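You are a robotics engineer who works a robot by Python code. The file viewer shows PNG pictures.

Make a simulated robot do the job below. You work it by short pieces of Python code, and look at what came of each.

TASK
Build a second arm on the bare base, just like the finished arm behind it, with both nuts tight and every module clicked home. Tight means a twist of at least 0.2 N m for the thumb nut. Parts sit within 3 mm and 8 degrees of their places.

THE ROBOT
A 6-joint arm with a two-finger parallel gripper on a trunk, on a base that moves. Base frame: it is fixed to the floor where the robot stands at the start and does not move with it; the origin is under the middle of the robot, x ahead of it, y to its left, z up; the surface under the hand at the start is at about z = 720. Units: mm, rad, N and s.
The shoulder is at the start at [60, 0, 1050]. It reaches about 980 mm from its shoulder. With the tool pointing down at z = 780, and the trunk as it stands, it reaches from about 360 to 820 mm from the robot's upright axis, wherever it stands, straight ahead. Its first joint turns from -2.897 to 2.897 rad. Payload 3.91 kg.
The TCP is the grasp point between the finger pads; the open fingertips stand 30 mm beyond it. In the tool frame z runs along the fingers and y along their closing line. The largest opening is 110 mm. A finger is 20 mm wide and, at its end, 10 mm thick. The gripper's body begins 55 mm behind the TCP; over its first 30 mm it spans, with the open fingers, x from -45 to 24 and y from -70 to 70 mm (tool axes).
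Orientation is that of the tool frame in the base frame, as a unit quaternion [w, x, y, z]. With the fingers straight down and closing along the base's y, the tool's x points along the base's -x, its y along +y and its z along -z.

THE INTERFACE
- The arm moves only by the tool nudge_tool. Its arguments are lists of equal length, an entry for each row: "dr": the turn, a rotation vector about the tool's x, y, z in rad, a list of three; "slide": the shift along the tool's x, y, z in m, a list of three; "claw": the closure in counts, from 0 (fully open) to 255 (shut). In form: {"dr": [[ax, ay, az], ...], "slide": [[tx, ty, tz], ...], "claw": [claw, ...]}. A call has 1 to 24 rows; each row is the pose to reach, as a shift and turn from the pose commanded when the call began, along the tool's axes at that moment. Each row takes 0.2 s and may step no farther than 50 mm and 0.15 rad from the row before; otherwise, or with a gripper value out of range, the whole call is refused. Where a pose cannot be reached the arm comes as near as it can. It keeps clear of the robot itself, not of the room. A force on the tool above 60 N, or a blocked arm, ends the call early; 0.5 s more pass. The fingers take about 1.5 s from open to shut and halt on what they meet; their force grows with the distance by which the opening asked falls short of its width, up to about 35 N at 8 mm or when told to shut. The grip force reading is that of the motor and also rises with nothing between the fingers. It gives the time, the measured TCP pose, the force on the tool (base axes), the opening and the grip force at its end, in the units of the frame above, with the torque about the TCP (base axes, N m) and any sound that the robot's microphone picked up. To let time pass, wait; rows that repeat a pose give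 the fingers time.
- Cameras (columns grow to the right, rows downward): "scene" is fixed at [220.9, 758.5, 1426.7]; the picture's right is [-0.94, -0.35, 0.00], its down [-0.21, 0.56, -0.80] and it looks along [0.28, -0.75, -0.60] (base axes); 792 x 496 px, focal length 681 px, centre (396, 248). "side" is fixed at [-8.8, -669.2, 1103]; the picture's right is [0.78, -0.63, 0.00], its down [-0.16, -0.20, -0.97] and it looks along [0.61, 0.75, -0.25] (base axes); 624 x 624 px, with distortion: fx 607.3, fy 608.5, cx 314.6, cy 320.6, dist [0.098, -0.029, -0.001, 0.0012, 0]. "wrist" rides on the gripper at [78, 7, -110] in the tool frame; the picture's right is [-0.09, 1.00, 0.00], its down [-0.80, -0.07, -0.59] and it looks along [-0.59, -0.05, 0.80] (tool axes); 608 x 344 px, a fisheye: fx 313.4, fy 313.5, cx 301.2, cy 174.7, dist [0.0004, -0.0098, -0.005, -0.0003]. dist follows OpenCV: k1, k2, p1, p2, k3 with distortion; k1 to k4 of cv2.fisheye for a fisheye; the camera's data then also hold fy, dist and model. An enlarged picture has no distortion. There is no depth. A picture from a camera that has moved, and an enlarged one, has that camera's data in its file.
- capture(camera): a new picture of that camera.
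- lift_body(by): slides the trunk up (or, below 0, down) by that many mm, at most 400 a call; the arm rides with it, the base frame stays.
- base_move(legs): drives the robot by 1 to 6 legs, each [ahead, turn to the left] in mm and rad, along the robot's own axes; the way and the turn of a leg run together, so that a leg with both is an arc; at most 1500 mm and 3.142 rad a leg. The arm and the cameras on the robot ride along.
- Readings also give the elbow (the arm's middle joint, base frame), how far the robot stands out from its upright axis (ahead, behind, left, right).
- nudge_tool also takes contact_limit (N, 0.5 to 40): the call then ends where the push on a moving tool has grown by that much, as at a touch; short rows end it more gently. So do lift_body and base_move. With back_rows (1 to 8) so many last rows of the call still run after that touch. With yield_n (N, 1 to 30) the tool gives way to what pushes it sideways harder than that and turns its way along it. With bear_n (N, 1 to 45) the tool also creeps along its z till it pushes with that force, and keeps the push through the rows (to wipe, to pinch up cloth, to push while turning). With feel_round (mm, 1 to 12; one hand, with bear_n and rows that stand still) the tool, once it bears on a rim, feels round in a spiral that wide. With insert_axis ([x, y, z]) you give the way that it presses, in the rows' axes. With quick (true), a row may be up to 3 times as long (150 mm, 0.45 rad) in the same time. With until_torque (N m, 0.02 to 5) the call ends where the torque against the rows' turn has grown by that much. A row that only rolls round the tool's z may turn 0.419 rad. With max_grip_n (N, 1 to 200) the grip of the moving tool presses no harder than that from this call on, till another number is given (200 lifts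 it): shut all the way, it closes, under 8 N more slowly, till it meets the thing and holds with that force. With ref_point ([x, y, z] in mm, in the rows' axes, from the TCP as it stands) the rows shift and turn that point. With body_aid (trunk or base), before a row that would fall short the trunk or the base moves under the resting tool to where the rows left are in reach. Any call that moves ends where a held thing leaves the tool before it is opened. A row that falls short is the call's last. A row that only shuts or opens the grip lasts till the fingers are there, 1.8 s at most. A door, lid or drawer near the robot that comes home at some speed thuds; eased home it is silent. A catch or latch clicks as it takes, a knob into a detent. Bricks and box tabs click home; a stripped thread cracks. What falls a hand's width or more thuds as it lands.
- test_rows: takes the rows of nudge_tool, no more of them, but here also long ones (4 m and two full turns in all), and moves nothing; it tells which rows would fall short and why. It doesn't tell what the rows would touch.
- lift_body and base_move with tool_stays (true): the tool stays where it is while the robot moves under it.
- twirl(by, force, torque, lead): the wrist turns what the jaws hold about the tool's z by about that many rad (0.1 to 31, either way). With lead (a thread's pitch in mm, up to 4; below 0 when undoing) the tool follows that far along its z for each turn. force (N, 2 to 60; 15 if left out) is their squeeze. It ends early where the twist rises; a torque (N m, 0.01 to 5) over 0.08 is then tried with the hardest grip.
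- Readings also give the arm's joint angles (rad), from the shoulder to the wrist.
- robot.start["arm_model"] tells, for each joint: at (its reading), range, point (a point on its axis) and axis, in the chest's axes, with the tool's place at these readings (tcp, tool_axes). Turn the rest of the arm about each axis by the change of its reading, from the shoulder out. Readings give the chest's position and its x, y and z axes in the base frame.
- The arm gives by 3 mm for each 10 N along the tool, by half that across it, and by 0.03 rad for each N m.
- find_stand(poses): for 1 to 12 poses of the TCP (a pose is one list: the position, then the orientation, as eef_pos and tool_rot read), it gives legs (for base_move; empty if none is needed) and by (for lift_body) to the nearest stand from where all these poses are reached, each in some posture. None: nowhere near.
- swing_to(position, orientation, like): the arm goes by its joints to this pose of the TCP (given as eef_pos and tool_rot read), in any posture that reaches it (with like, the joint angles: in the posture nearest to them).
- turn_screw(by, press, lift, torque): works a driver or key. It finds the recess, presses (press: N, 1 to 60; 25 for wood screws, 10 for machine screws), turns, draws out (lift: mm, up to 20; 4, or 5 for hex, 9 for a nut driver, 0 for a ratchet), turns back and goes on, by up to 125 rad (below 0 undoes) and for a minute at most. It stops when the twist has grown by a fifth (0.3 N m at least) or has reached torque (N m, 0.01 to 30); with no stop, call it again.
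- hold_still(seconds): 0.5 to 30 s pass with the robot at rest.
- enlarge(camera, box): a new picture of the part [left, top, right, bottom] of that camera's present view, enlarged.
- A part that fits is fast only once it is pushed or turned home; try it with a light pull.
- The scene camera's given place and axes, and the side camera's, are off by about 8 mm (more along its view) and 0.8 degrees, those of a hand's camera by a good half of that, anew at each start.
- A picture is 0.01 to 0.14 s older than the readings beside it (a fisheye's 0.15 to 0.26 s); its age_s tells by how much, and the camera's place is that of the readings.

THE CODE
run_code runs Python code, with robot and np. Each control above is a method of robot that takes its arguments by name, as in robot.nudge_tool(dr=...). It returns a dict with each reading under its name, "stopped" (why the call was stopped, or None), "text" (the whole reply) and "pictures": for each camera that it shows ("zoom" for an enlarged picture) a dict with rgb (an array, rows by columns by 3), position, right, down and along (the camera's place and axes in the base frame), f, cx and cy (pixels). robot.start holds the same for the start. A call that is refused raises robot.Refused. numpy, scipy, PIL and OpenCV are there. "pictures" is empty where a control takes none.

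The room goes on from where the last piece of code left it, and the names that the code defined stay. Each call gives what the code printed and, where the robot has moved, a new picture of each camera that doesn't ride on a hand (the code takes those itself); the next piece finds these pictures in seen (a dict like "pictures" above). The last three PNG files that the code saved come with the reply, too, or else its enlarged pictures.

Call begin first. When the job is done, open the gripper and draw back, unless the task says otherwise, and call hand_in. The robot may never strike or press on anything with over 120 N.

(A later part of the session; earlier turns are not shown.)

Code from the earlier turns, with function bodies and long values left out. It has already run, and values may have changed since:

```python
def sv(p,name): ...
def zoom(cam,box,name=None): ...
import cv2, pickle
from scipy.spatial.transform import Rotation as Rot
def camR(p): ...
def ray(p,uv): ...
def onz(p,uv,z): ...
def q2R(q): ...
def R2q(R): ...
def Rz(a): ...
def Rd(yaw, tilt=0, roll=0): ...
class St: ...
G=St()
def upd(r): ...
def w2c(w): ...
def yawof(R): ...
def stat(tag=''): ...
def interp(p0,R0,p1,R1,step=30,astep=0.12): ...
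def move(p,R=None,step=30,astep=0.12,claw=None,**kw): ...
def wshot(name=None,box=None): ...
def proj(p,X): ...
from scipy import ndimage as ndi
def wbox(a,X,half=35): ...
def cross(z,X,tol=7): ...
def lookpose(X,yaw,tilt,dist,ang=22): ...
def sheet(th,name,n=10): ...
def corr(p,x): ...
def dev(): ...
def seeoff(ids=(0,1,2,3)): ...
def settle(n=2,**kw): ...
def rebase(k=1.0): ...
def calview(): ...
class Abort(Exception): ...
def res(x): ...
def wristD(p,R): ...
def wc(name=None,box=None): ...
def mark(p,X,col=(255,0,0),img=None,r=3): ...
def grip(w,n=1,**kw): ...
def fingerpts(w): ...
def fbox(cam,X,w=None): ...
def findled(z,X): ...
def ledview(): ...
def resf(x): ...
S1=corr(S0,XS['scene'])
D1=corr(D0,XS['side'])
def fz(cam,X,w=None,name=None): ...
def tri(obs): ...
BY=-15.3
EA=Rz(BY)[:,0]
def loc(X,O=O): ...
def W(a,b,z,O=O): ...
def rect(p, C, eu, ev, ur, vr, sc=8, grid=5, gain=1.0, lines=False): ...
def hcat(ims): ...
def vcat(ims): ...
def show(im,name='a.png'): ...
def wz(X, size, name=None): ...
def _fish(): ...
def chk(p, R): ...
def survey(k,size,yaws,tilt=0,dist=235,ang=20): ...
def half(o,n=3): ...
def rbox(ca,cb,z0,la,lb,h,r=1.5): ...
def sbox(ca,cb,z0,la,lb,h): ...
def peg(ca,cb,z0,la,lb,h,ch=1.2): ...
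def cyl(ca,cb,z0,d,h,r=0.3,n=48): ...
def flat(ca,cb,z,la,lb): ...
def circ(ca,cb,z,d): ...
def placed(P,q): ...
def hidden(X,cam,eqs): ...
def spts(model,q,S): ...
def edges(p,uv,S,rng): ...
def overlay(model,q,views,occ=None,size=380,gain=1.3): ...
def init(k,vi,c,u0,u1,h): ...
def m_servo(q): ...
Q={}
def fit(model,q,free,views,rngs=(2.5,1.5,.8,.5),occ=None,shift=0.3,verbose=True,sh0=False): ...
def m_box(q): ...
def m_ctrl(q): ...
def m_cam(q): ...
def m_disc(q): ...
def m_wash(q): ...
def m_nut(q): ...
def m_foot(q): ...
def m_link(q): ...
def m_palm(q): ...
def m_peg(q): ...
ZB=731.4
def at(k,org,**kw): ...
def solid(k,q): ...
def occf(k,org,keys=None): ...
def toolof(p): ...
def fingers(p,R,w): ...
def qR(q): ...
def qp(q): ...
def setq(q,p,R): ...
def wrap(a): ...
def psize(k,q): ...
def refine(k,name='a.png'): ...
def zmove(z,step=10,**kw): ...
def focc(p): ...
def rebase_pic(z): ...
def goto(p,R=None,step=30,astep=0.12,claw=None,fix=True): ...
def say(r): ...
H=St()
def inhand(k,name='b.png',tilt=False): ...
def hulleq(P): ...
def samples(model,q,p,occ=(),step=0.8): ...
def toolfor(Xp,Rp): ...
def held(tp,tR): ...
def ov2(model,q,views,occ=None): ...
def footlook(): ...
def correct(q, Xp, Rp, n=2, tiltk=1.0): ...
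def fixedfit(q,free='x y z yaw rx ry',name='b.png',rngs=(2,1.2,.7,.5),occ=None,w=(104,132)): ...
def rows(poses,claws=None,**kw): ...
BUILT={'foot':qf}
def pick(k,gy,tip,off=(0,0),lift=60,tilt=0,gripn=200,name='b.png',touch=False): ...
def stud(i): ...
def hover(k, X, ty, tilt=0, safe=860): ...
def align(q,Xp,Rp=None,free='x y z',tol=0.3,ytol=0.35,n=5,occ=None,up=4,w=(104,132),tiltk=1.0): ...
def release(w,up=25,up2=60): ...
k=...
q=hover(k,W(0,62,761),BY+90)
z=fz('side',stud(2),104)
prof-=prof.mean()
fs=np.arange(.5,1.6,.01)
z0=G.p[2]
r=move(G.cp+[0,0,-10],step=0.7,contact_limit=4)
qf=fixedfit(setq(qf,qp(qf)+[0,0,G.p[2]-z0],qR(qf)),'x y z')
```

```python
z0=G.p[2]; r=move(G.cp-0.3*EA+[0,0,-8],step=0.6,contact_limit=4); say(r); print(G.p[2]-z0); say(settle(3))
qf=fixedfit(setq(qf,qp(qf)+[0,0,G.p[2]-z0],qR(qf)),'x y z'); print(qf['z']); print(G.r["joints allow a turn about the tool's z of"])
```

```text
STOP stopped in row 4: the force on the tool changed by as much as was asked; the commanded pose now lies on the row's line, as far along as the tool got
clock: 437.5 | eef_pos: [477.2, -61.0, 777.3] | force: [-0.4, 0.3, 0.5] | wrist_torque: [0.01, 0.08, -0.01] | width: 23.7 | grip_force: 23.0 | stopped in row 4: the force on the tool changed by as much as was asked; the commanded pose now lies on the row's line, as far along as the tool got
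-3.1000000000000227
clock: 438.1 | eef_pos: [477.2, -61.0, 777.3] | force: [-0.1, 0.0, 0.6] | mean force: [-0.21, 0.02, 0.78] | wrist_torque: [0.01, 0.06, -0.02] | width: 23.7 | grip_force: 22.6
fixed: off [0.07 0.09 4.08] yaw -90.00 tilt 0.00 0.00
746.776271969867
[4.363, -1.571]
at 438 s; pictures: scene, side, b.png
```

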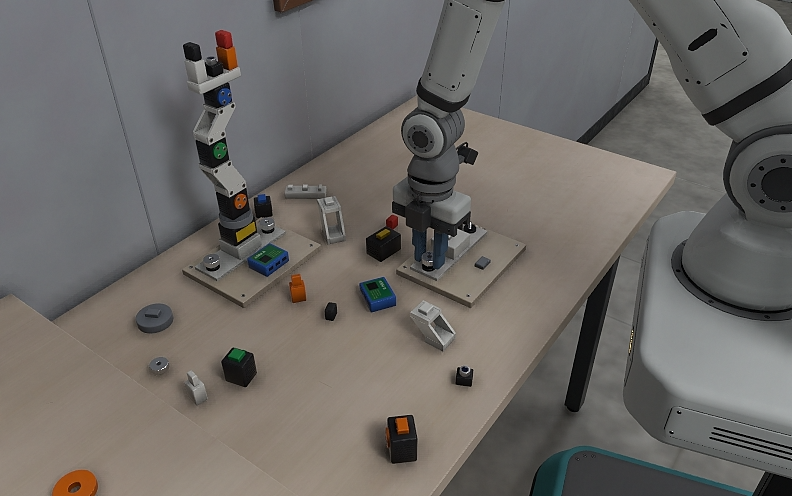

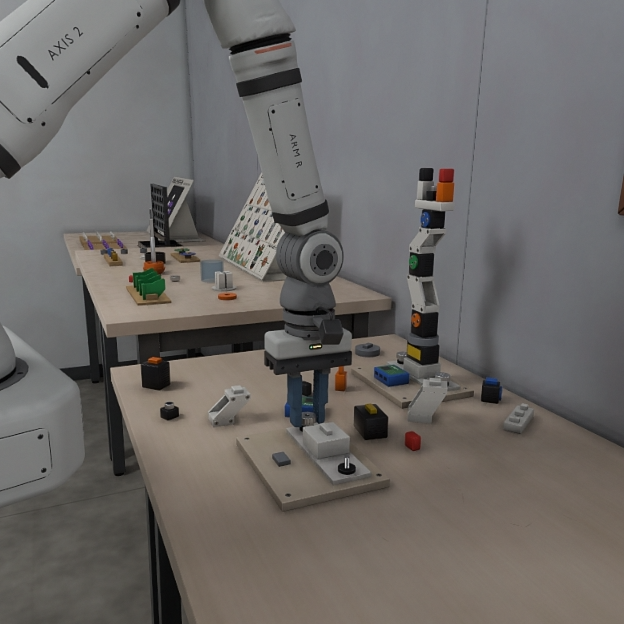

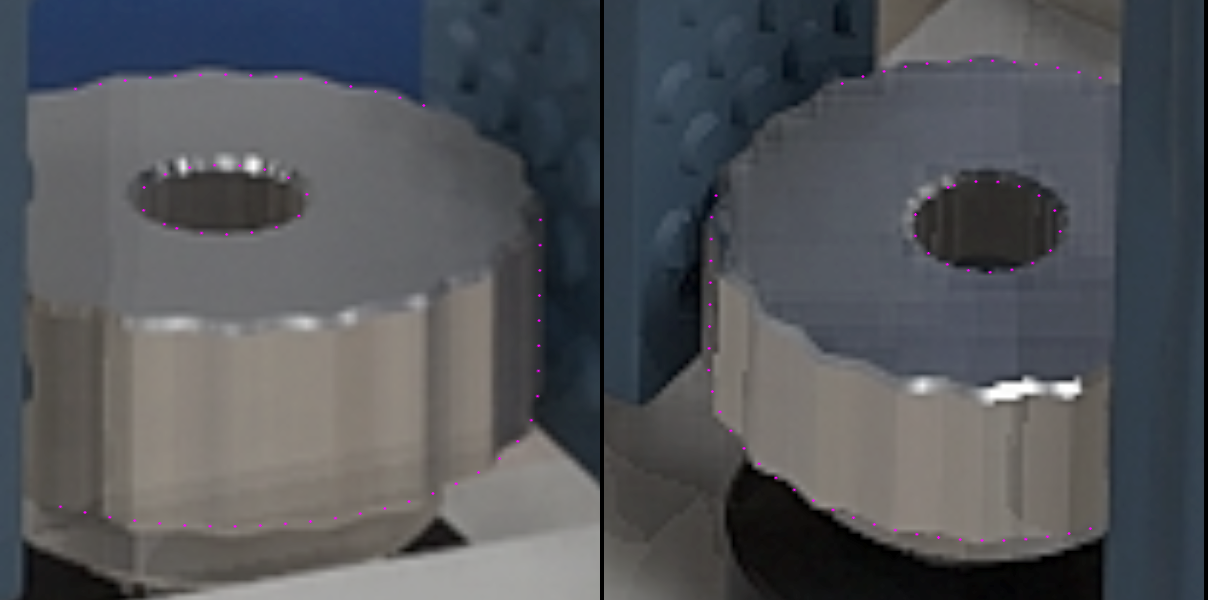

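```python
def Rt(a): return Rot.from_euler('z',a).as_matrix()
P=[(G.cp,G.cR@Rt(0.18*i)) for i in range(1,23)]
r=rows(P,bear_n=4,until_torque=0.15); say(r); stat()
qf=fixedfit(setq(qf,qp(qf)+[0,0,-.6],qR(qf)),'x y z',name='a.png'); print(qf['z'])
```

```text
clock: 443.0 | eef_pos: [478.5, -60.7, 777.8] | force: [1.8, 0.6, 3.5] | wrist_torque: [0.02, -0.02, 0.01] | width: 23.7 | grip_force: 22.1
 p [478.5 -60.7 777.8] yaw -152.09 z [0.005, 0.003, -1.0] F [1.8, 0.6, 3.5] T [0.02, -0.02, 0.01] w 23.7 g 22.1 stop None {}
fixed: off [0.19 0.05 3.4 ] yaw -90.00 tilt 0.00 0.00
746.0998064533456
at 443 s; pictures: scene, side, a.png
```

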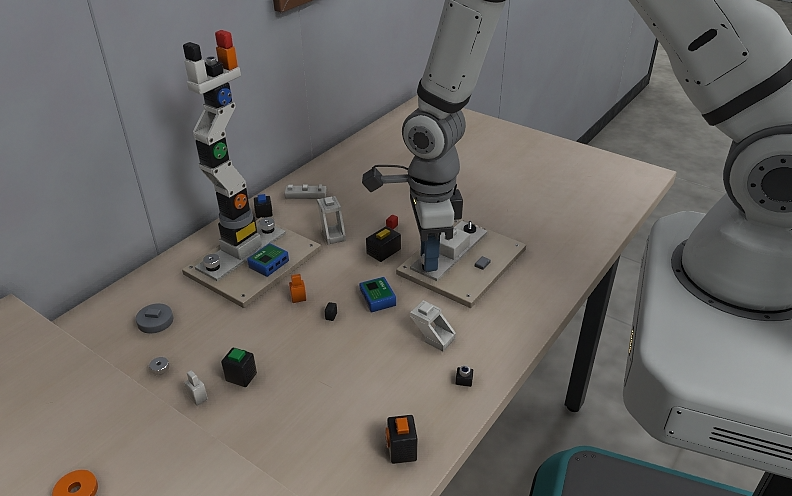

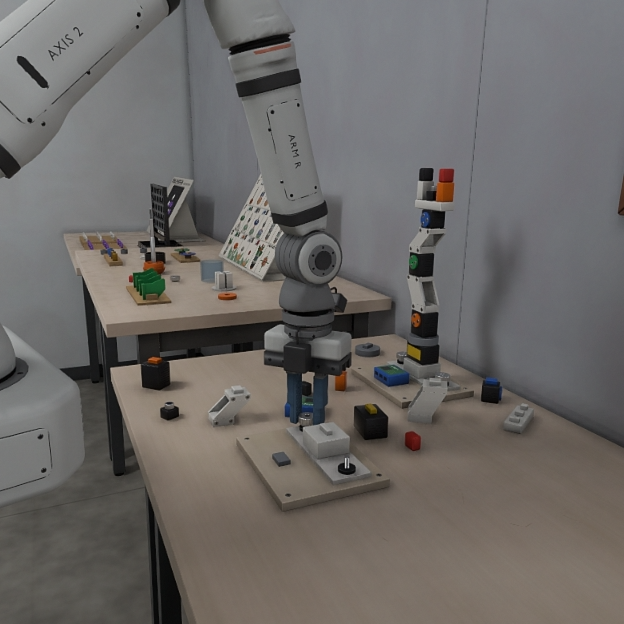

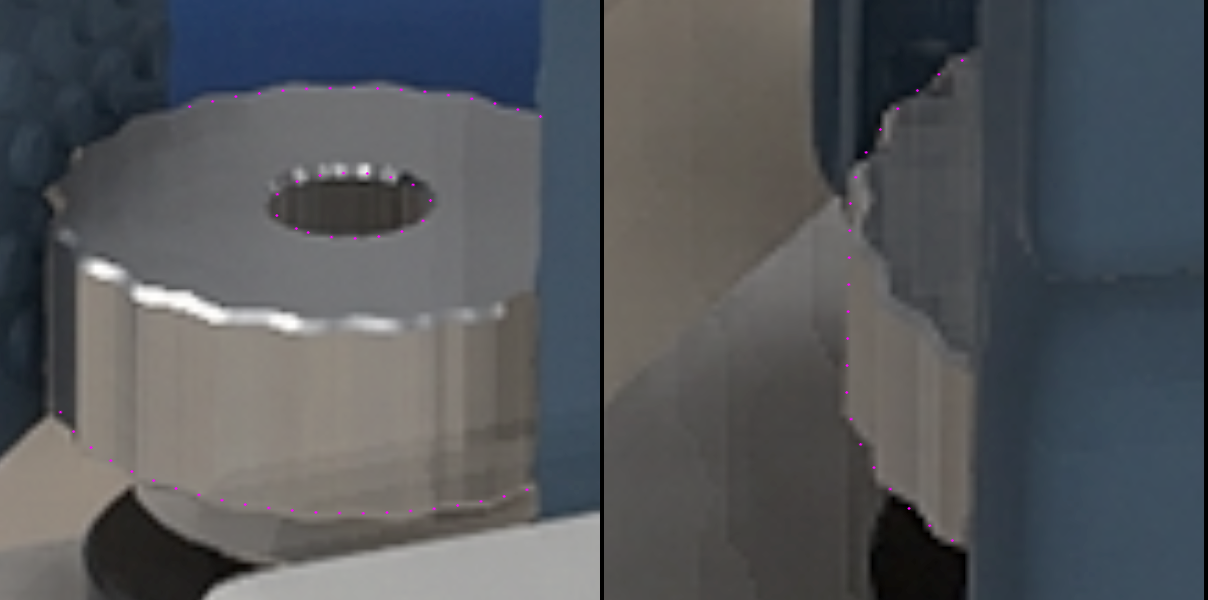

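```python
r=rows([(G.cp,G.cR)],[w2c(33)],max_grip_n=200); settle(); rebase()
c=np.array([stud(1)[0],stud(1)[1],G.p[2]+0.3]); goto(c,Rd(-60),astep=.14); goto(c,Rd(45),astep=.14); stat()
r=upd(robot.twirl(by=28,force=15,torque=0.32,lead=1.0)); rebase(); say(r); stat()
G.claw=w2c(r['width'])
qf=fixedfit(setq(qf,W(0,61.9,743),qR(qf)),'x y z',name='a.png'); print(qf['z'])
```

```text
p [477.9 -59.3 774.8] yaw 44.82 z [0.001, -0.002, -1.0] F [0.1, -0.3, 0.0] T [-0.01, -0.01, -0.04] w 32.9 g 0.0 stop None {}
clock: 510.7 | eef_pos: [477.5, -60.5, 772.7] | force: [-0.1, 0.3, -0.7] | mean force: [-0.31, 0.11, 0.03] | wrist_torque: [-0.03, -0.02, 0.02] | width: 38.1 | grip_force: 0.1 | fingers rolled: 19.199 | strokes: 7
 p [477.5 -60.5 772.7] yaw -156.10 z [-0.009, -0.006, -1.0] F [-0.1, 0.3, -0.7] T [-0.03, -0.02, 0.02] w 38.1 g 0.1 stop None {}
fixed: off [0.08 0.29 0.41] yaw -90.00 tilt 0.00 0.00
743.112674548354
at 511 s; pictures: scene, side, a.png
```

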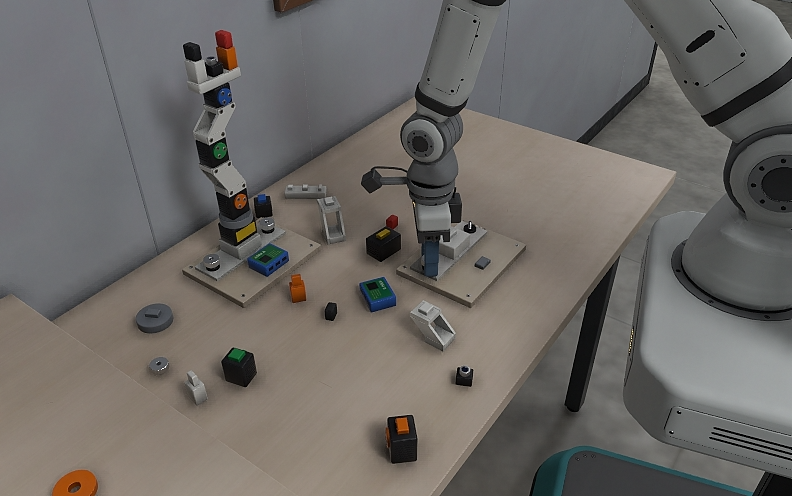

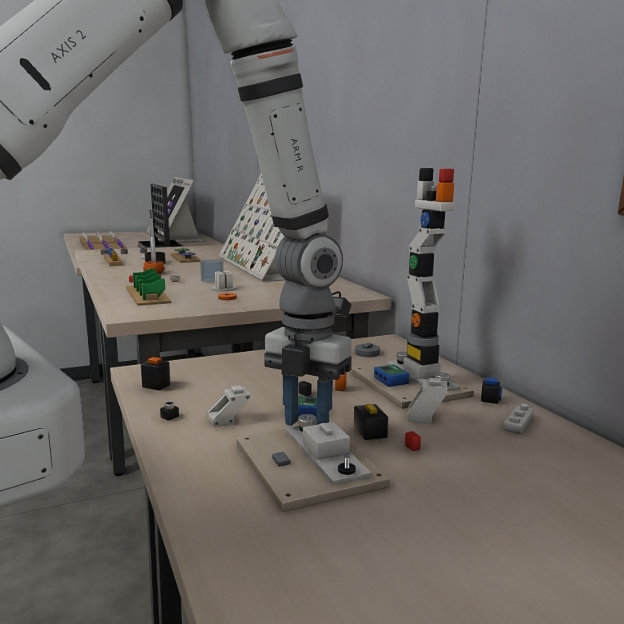

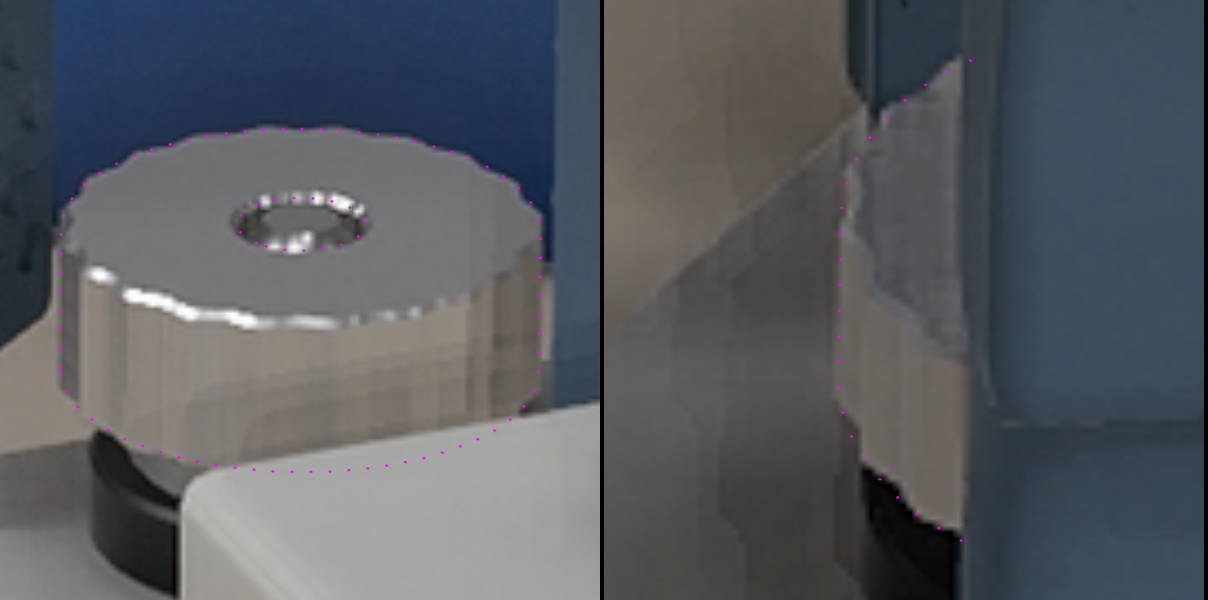

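```python
print(r['text']); print({k:v for k,v in r.items() if k not in('text','pictures')}.keys())
def torquecheck(i,lim=0.3,yaw=30,step=0.012,n=25):
    c=np.array([stud(i)[0],stud(i)[1],G.cp[2]])
    a=yawof(G.cR)
    while abs(yaw-a)>1e-6:
        a=a+np.clip(yaw-a,-90,90); goto(c,Rd(a),astep=.14)
    # centre on the nut by the wrist picture
    k=H.k; q=setq(Q[k],np.r_[stud(i)[:2],743.1],np.eye(3)); z=wz(qp(q)+[0,0,6],45); q=fit(m_nut,q,['x','y'],[z],rngs=(2,1.2,.7,.5),occ=focc,shift=.002,verbose=False); tp,tR=toolof(z); d=tR.T@(qp(q)-tp); print('nut in tool',d)
    move(G.cp+G.cR@[d[0],d[1],0]+[0,0,0]); settle()
    rows([(G.cp,G.cR)],[255],max_grip_n=200); r=settle(4); say(r); R0=G.cR.copy(); y0=yawof(G.R); log=[]
    for j in range(1,n+1):
        r=rows([(G.cp,R0@Rt(step*j))]*3); T=r['wrist_torque'][2]; log.append((round(y0-yawof(G.R),1),T))
        if T>lim or r['stopped']: break
    print(log); say(r)
    rows([(G.cp,G.cR@Rt(-0.012))]*2); grip(36)
torquecheck(1)
```

```text
clock: 510.7
eef_pos: [477.5, -60.5, 772.7]
tool_rot: [0.002, 0.978, 0.207, -0.005]
force: [-0.1, 0.3, -0.7]
mean force: [-0.31, 0.11, 0.03]
wrist_torque: [-0.03, -0.02, 0.02]
width: 38.1
grip_force: 0.1
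joint angles: [0.14, 0.719, 0.0, 2.164, -0.026, 0.265, 2.608]
elbow: [350.1, -42.0, 1323.8]
trunk travel left (down, up): [-475.0, 135.0]
robot x, y, heading: [4.1, 0.4, 0.005]
stands out: [578.0, 260.0, 263.0, 263.0]
chest position: [0.2, -0.6, 1049.8]
chest axes: [[1.0, 0.0, -0.0002], [0.0, 1.0, 0.0], [0.0002, 0.0, 1.0]]
fingers rolled: 19.199
strokes: 7
dict_keys(['stopped', 'clock', 'eef_pos', 'tool_rot', 'force', 'mean force', 'wrist_torque', 'width', 'grip_force', 'joint angles', 'elbow', 'trunk travel left (down, up)', 'robot x, y, heading', 'stands out', 'chest position', 'chest axes', 'fingers rolled', 'strokes'])
nut in tool [ 0.87 -0.53 30.11]
clock: 520.8 | eef_pos: [477.1, -60.1, 773.0] | force: [-1.0, -0.1, 0.5] | mean force: [-1.1, 0.53, 0.03] | wrist_torque: [0.01, 0.02, 0.03] | width: 23.5 | grip_force: 35.4
[(np.float64(0.4), 0.05), (np.float64(1.1), 0.0), (np.float64(1.9), 0.04), (np.float64(2.6), 0.03), (np.float64(2.9), 0.04), (np.float64(4.0), 0.04), (np.float64(4.4), 0.02), (np.float64(5.4), -0.02), (np.float64(5.9), 0.02), (np.float64(6.5), 0.02), (np.float64(7.3), 0.01), (np.float64(8.1), 0.04), (np.float64(8.6), 0.04), (np.float64(9.3), -0.02), (np.float64(10.0), 0.0), (np.float64(10.8), -0.04), (np.float64(11.3), 0.06), (np.float64(12.2), 0.03), (np.float64(12.8), 0.07), (np.float64(13.5), 0.05), (np.float64(14.4), 0.05), (np.float64(14.8), 0.06), (np.float64(15.9), 0.08), (np.float64(16.4), 0.04), (np.float64(16.7), -0.02)]
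clock: 538.3 | eef_pos: [476.9, -60.2, 773.0] | force: [2.6, 1.5, 0.6] | mean force: [2.89, 0.95, 0.77] | wrist_torque: [0.05, 0.05, -0.02] | width: 23.6 | grip_force: 34.8
at 540 s; pictures: scene, side, 938_zoom.png
```

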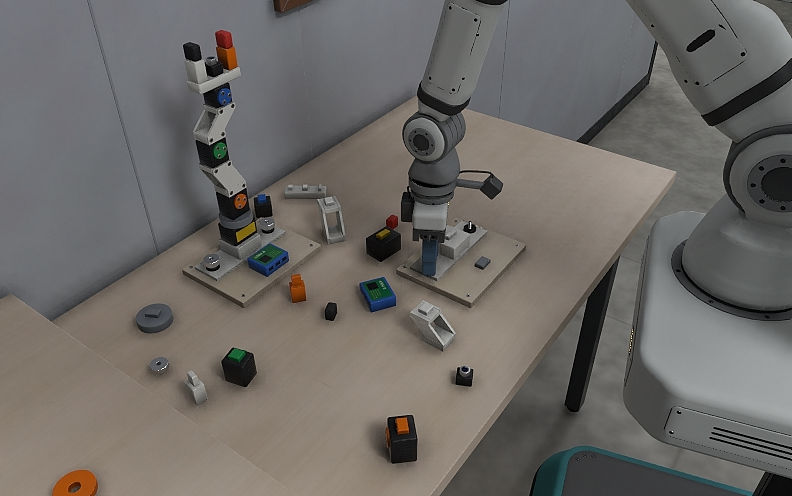

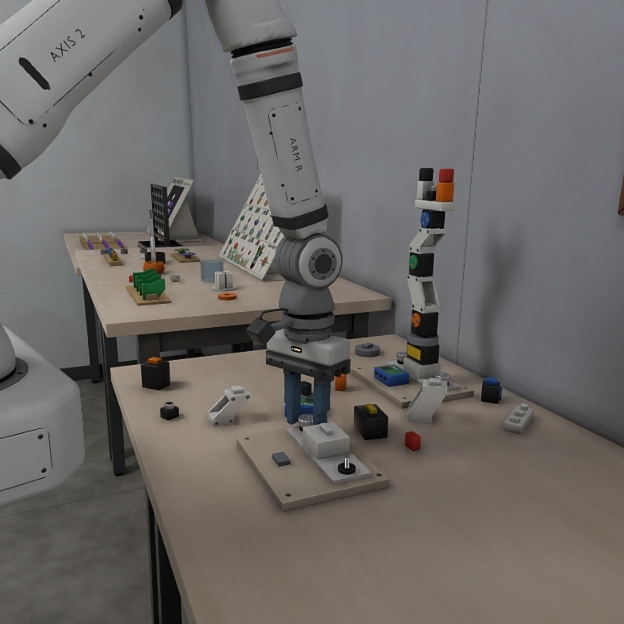

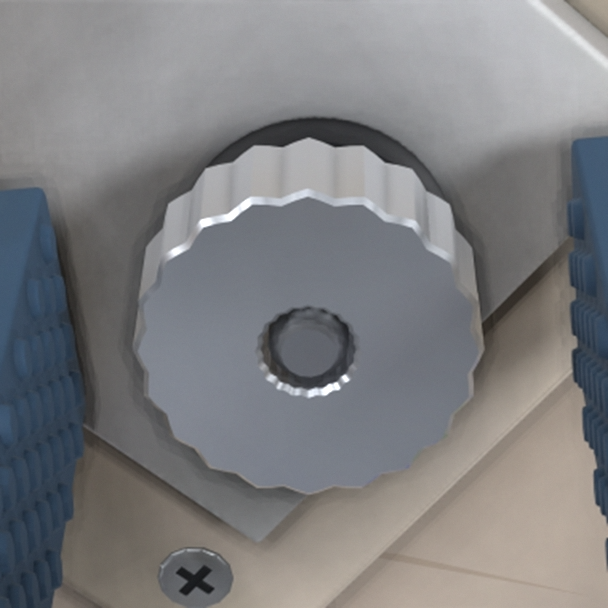

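```python
r=upd(robot.twirl(by=10,force=20,torque=0.32,lead=1.0)); rebase(); say(r); stat(); G.claw=w2c(r['width'])
qf=fixedfit(setq(qf,W(0,61.9,743),qR(qf)),'x y z',name='a.png'); print(qf['z'])
```

```text
clock: 568.1 | eef_pos: [476.8, -60.6, 770.7] | force: [0.0, 0.3, -0.5] | mean force: [-0.27, 0.28, 0.0] | wrist_torque: [0.01, -0.02, 0.0] | width: 37.4 | grip_force: 0.1 | fingers rolled: 3.648 | strokes: 4 | stopped: the twist at the wrist rose to the torque asked for
 p [476.8 -60.6 770.7] yaw -50.57 z [0.001, -0.003, -1.0] F [0.0, 0.3, -0.5] T [0.01, -0.02, 0.0] w 37.4 g 0.1 stop the twist at the wrist rose to the torque asked for {}
fixed: off [0.09 0.08 0.24] yaw -90.00 tilt 0.00 0.00
742.9407970243404
at 568 s; pictures: scene, side, a.png
```

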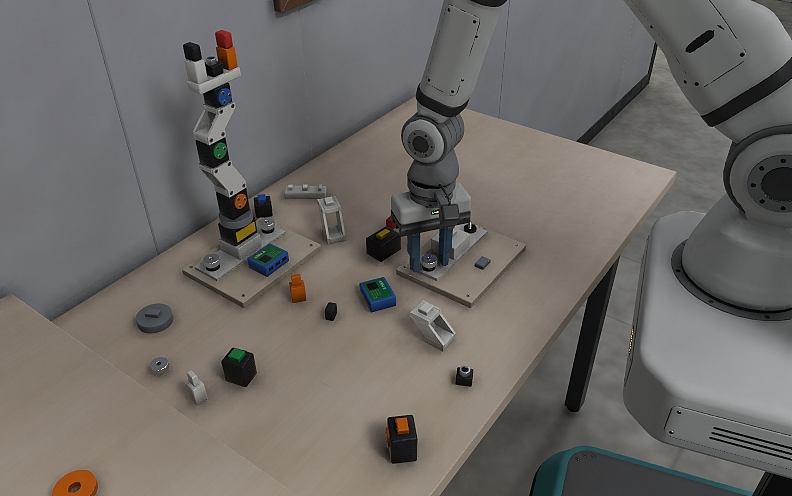

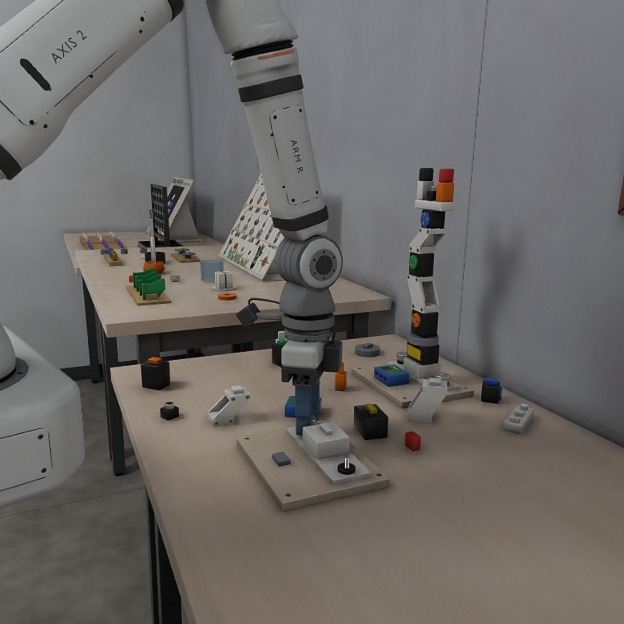

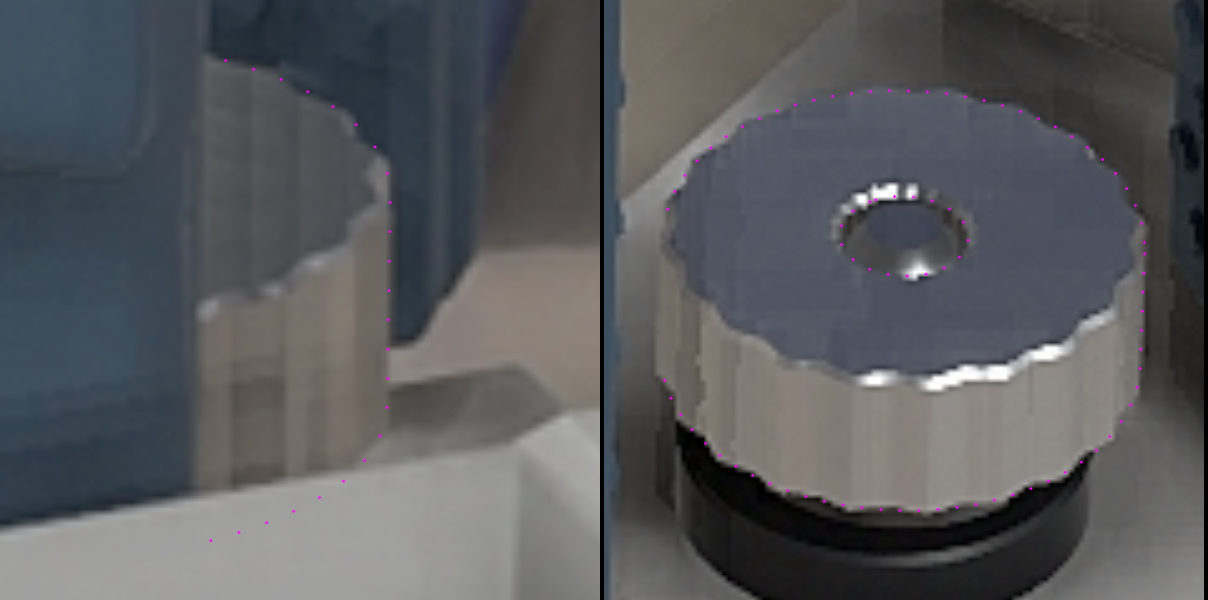

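```python
move(G.cp+[0,0,2]); torquecheck(1,lim=0.3,yaw=-30,step=0.008,n=20)
```

```text
nut in tool [ 1.5  -1.15 30.15]
clock: 574.0 | eef_pos: [475.7, -60.9, 773.2] | force: [-1.4, 0.2, -2.6] | mean force: [-1.09, -0.05, -0.19] | wrist_torque: [0.02, 0.01, -0.04] | width: 23.7 | grip_force: 34.3
[(np.float64(0.1), 0.07), (np.float64(0.6), 0.12), (np.float64(0.8), 0.05), (np.float64(1.4), 0.1), (np.float64(1.8), 0.1), (np.float64(2.3), 0.1), (np.float64(2.6), 0.09), (np.float64(3.2), 0.11), (np.float64(3.7), 0.16), (np.float64(4.2), 0.1), (np.float64(4.6), 0.06), (np.float64(5.0), 0.12), (np.float64(5.3), 0.19), (np.float64(6.2), 0.11), (np.float64(6.3), 0.05), (np.float64(6.7), 0.2), (np.float64(7.2), 0.13), (np.float64(8.2), 0.11), (np.float64(8.3), 0.18), (np.float64(8.7), 0.13)]
clock: 588.2 | eef_pos: [477.9, -60.9, 773.4] | force: [-3.2, -1.8, -3.6] | mean force: [-1.93, -0.14, -2.6] | wrist_torque: [0.0, -0.05, 0.13] | width: 23.7 | grip_force: 34.6
at 591 s; pictures: scene, side, 979_zoom.png
```

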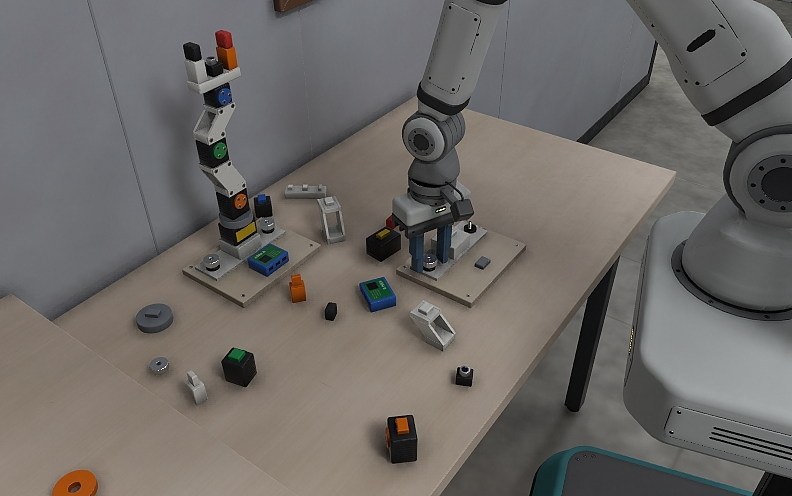

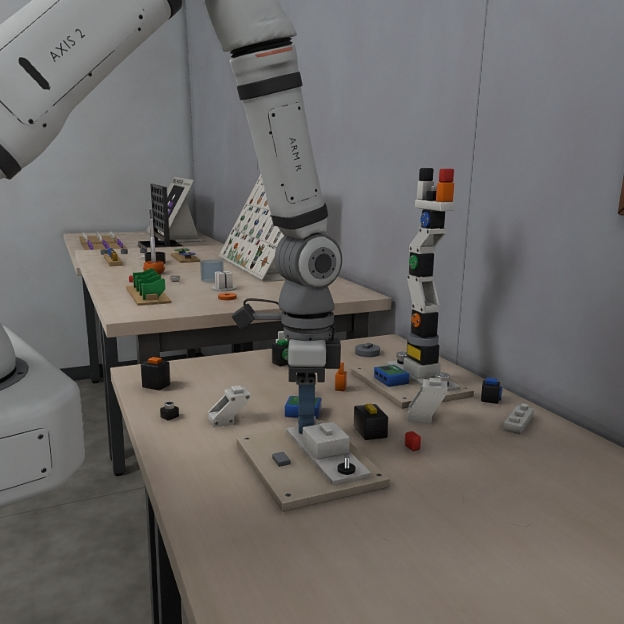

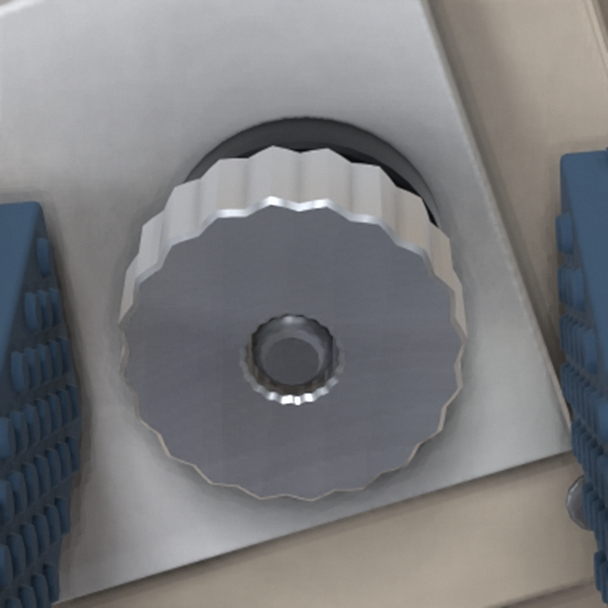

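```python
def knurl(z,C):
    # phase of the 20 knurls on the nut's top rim, in degrees of the base frame
    t=np.radians(np.arange(0,360,1.)); rr=np.arange(11.2,13.6,.05); X=np.array(C)+np.stack([rr[None]*np.cos(t)[:,None],rr[None]*np.sin(t)[:,None],0*t[:,None]+0*rr[None]],-1)
    uv=proj(z,X.reshape(-1,3)).reshape(360,-1,2).astype(np.float32); im=cv2.remap(z['rgb'].astype(np.float32).mean(2),uv[...,0],uv[...,1],cv2.INTER_LINEAR)
    g=abs(np.diff(im,axis=1)); e=(g*rr[1:]).sum(1)/g.sum(1); cy=np.degrees(np.arctan2(*(z['position']-C)[1::-1])); d=wrap(np.arange(360)-cy); m=(abs(d)>144)
    e=e-ndi.uniform_filter1d(e,18,mode='wrap'); c=(e[m]*np.exp(20j*t[m])).sum(); return np.degrees(np.angle(c))/20
def nutshot(i):
    q=setq(Q['nut1'],np.r_[stud(i)[:2],743.],np.eye(3)); z=wz(qp(q)+[0,0,6],45); q=fit(m_nut,q,['x','y'],[z],rngs=(2,1.2,.7,.5),occ=focc,shift=.002,verbose=False); return z,knurl(z,qp(q)+[0,0,12])
goto(G.cp,Rd(30),astep=.14); rows([(G.cp,G.cR)],[255]); settle(3); R0=G.cR.copy(); ims=[]
for j in range(0,16):
    Ts=[]
    r=rows([(G.cp,R0@Rt(0.052*j))]*3)
    for _ in range(4): Ts.append(settle(1)['wrist_torque'][2])
    z,ph=nutshot(1); ims.append(cv2.resize(z['rgb'],(300,300))); print(j,'yaw %.1f'%yawof(G.R),'knurl %.1f'%ph,'T %.2f'%np.mean(Ts),G.r['mean force'] if 'mean force' in G.r else G.r['force'],G.r['width'])
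    if np.mean(Ts)>0.3: break
sheet(ims,'a.png',4)
```

```text
0 yaw 29.9 knurl 3.0 T -0.01 [1.28, -3.09, 0.29] 23.4
1 yaw 27.2 knurl 1.5 T 0.10 [1.94, -2.21, 0.4] 23.4
2 yaw 24.3 knurl 1.3 T 0.09 [1.2, -3.34, -0.44] 23.5
3 yaw 21.1 knurl 0.2 T 0.06 [2.08, -2.14, 0.29] 23.8
4 yaw 18.3 knurl 0.0 T 0.09 [1.44, -3.0, 0.67] 23.8
5 yaw 15.4 knurl -0.7 T 0.10 [1.88, -2.44, 0.96] 23.8
6 yaw 12.2 knurl -1.8 T 0.10 [3.42, -2.02, 0.62] 23.8
7 yaw 9.3 knurl -2.0 T 0.10 [1.87, -2.64, 0.9] 23.8
8 yaw 6.2 knurl -3.2 T 0.10 [1.7, -4.24, 0.74] 23.8
9 yaw 3.4 knurl -3.8 T 0.09 [2.49, -2.69, 0.35] 23.8
10 yaw 0.1 knurl -4.4 T 0.08 [0.69, -3.56, 0.57] 23.8
11 yaw -2.9 knurl -4.8 T 0.08 [1.31, -3.88, 1.03] 23.8
12 yaw -5.8 knurl -5.5 T 0.10 [0.82, -4.11, 0.2] 23.8
13 yaw -8.7 knurl -6.0 T 0.11 [-0.81, 0.12, 0.56] 23.8
14 yaw -11.6 knurl -7.6 T 0.09 [-0.03, 0.44, 0.45] 23.8
15 yaw -14.7 knurl -7.8 T 0.13 [-0.85, -0.64, -0.41] 23.8
at 626 s; pictures: scene, side, a.png
```

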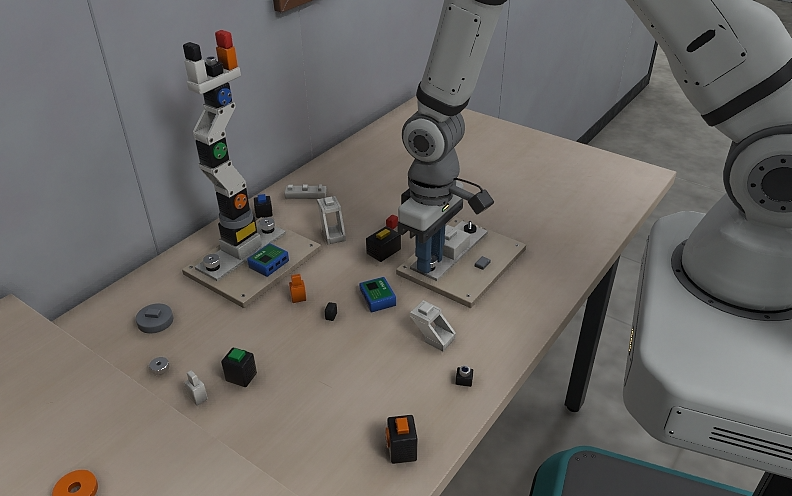

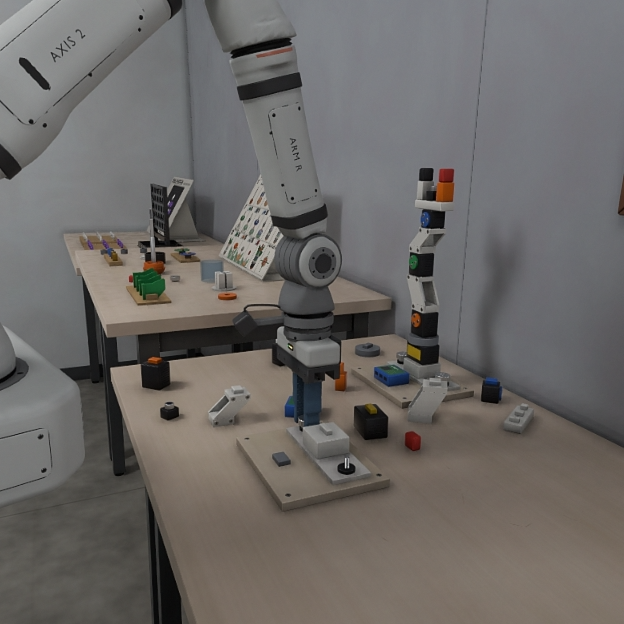

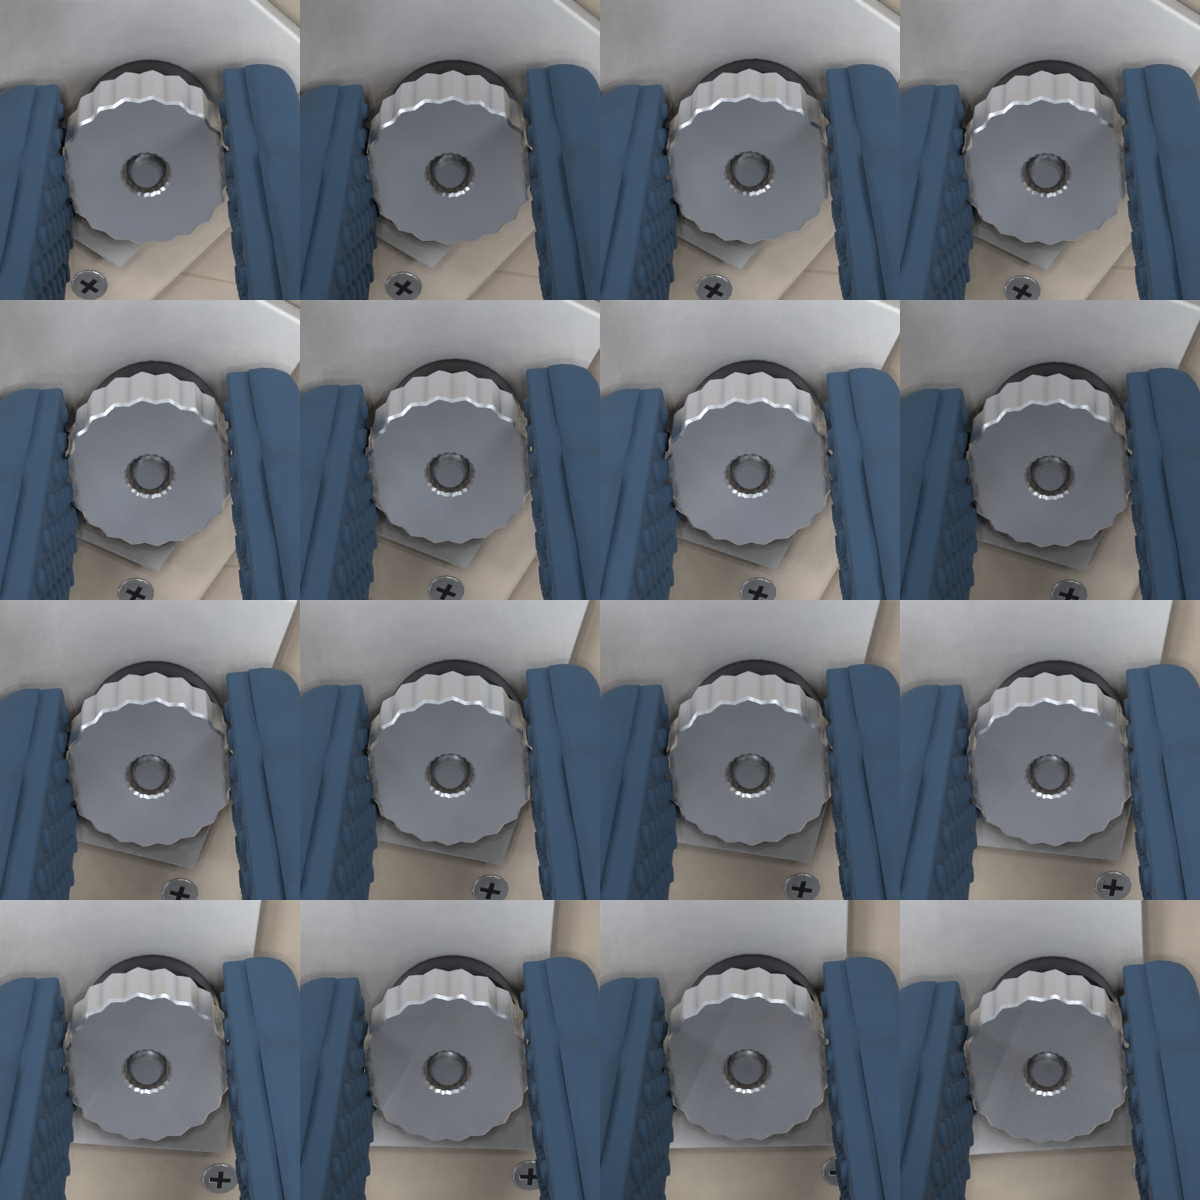

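```python
def trial(i,T,step=0.03,n=20,yaw=30):
    grip(34); goto(G.cp,Rd(yaw),astep=.14); C=G.cp.copy(); R0=G.cR.copy(); z0,p0=nutshot(i)
    rows([(G.cp,G.cR)],[255]); settle(2); y0=yawof(G.R)
    r=rows([(G.cp,G.cR@Rt(step*j)) for j in range(1,n+1)],until_torque=T); print('turned %.1f'%(y0-yawof(G.R)),r['wrist_torque'],r['stopped'])
    grip(34); goto(C,R0,astep=.14); z1,p1=nutshot(i); print('knurl %.1f -> %.1f'%(p0,p1)); return z0,z1
a0,a1=trial(1,0.25); b0,b1=trial(1,0.35)
show(hcat([cv2.resize(z['rgb'],(400,400)) for z in(a0,a1,b1)]))
```

```text
turned 4.0 [-0.03, 0.01, -0.05] stopped in row 3: the torque grew by the amount asked; the commanded pose is now the measured one
knurl -8.4 -> -8.6
turned 33.9 [0.0, -0.01, 0.29] None
knurl -8.5 -> 0.9
at 648 s; pictures: scene, side, a.png
```

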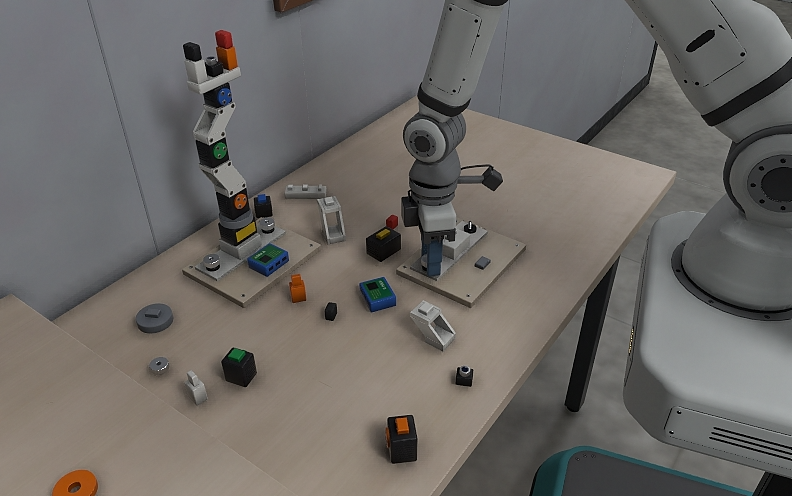

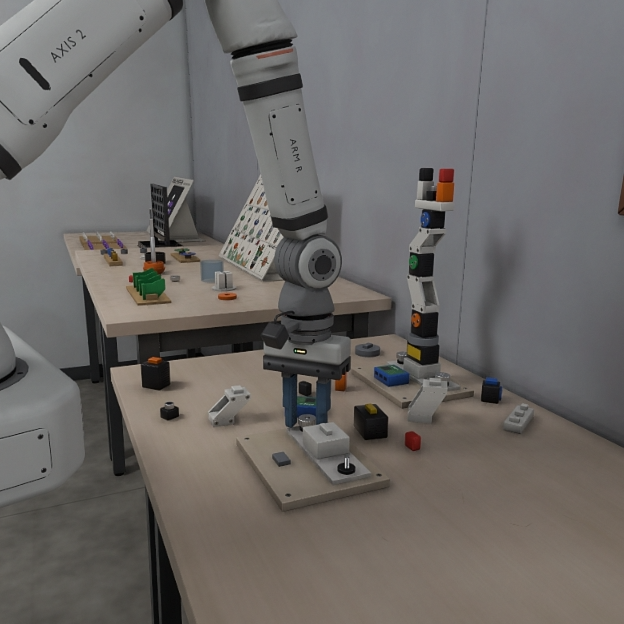

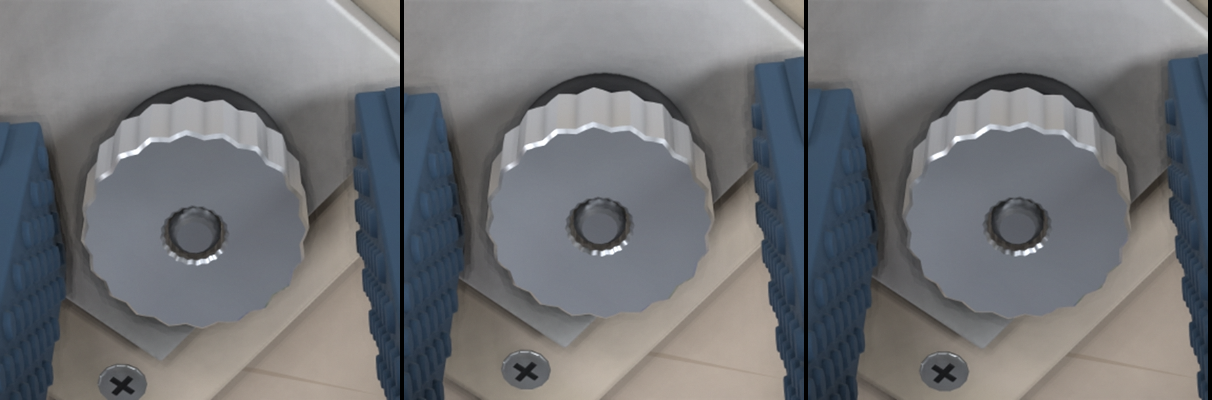

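```python
trial(1,0.38,step=0.03,n=20); trial(1,0.38,step=0.03,n=20); a0,a1=trial(1,0.25); show(a1['rgb'])
```

```text
turned 34.1 [0.11, 0.01, 0.24] None
knurl 0.9 -> -5.0
turned 34.0 [-0.03, -0.03, 0.21] None
knurl -5.0 -> 5.7
turned 13.6 [-0.06, 0.06, -0.15] stopped in row 9: the torque grew by the amount asked; the commanded pose is now the measured one
knurl 5.2 -> 3.8
at 685 s; pictures: scene, side, a.png
```

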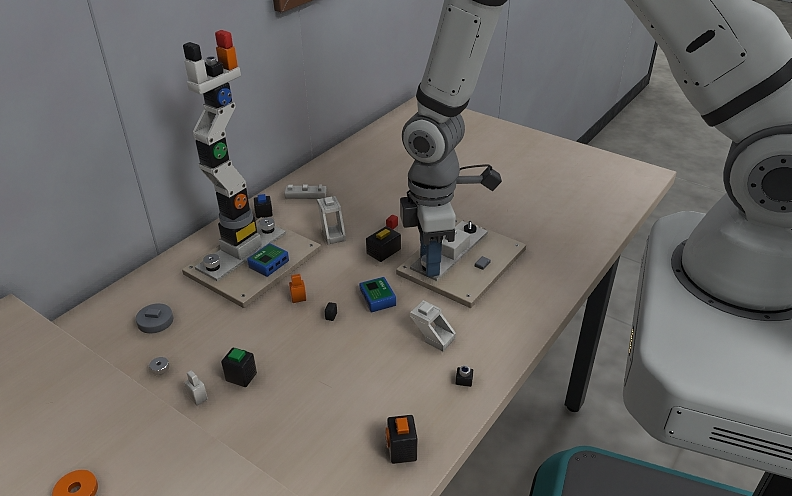

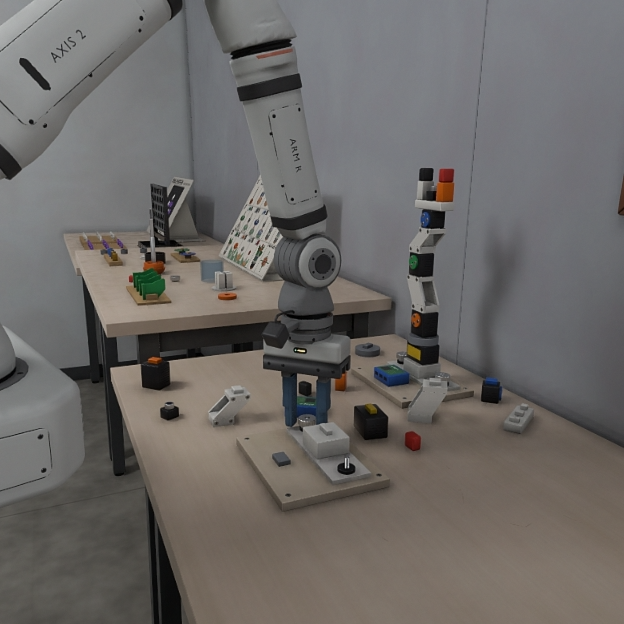

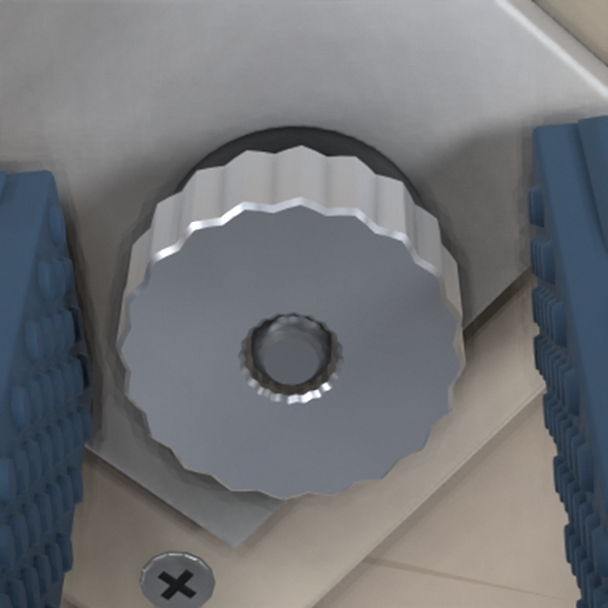

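```python
print('2nd table corner',tri([(S1,(9,294)),(D1,(393,299))]))
r=move(G.cp+[0,0,25],step=5,contact_limit=8); goto(G.cp+[0,0,65]); H.k='nut1'
BUILT['nut1']=fixedfit(qf,'x y z',name=None)
k='nut2'; goto([620,200,860],Rd(20),claw=w2c(38)); goto([Q[k]['x'],Q[k]['y'],820]); print(G.r['joint angles'])
q,z=pick(k,20,1.5,touch=True,gripn=25,name='a.png')
H.R=Rd(0).T; move([620,200,860])
q=hover(k,W(0,-62,761),BY+90); q['rx']=q['ry']=0
qf=fixedfit(q,free='x y z'); qf=align(qf,W(0,-61.9,758.5),tol=.3); stat(); print(dev())
```

```text
2nd table corner (array([987.29, 266.9 , 795.05]), np.float64(0.34813228920647304))
fixed: off [0.08 0.19 0.22] yaw -90.00 tilt 0.00 0.00
[-0.354, 1.258, 0.0, 0.721, 0.003, 1.162, 0.0]
nut2 refined [760.19 259.26 719.4 ] d [-0.38  0.2 ] yaw 10.32 d 0.00
nut2 refined [760.74 260.36 719.4 ] d [0.17 1.31] yaw 10.32 d 0.00
lateral fix [ 0.79 -0.45  0.  ]
STOP stopped in row 14: the force on the tool changed by as much as was asked; the commanded pose now lies on the row's line, as far along as the tool got
touch at [760.7 257.3 750.3] True
nut2 refined [761.15 258.22 719.4 ] d [ 0.58 -0.84] yaw 10.32 d 0.00
part in tool [ 1.2   0.81 31.66]
clock: 703.9 | eef_pos: [761.7, 257.7, 752.0] | force: [0.3, -0.2, 1.6] | mean force: [-0.2, -0.14, 0.86] | wrist_torque: [-0.03, 0.02, 0.02] | width: 23.5 | grip_force: 20.7
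clock: 707.0 | eef_pos: [760.6, 257.7, 812.0] | force: [0.0, 0.3, -0.7] | mean force: [0.17, -0.24, -0.14] | wrist_torque: [0.03, -0.01, 0.0] | width: 23.5 | grip_force: 20.2
in hand [ 0.89 -0.01 31.66] moved [0.3 0.1] dyaw 0.00 tilt -0.37 0.11
fixed: off [ 0.2   1.58 19.85] yaw -90.00 tilt 0.00 0.00
fixed: off [ 0.14  0.2  15.86] yaw -90.00 tilt 0.00 0.00
 p [ 445.3 -179.5  789.6] yaw 74.73 z [0.005, -0.004, -1.0] F [0.2, -0.5, 0.5] T [-0.02, 0.04, 0.0] w 23.5 g 20.7 stop None {}
([0.7, 0.2, 1.0], [-0.0036, -0.0052, 0.0004])
at 717 s; pictures: scene, side, a.png, b.png
```

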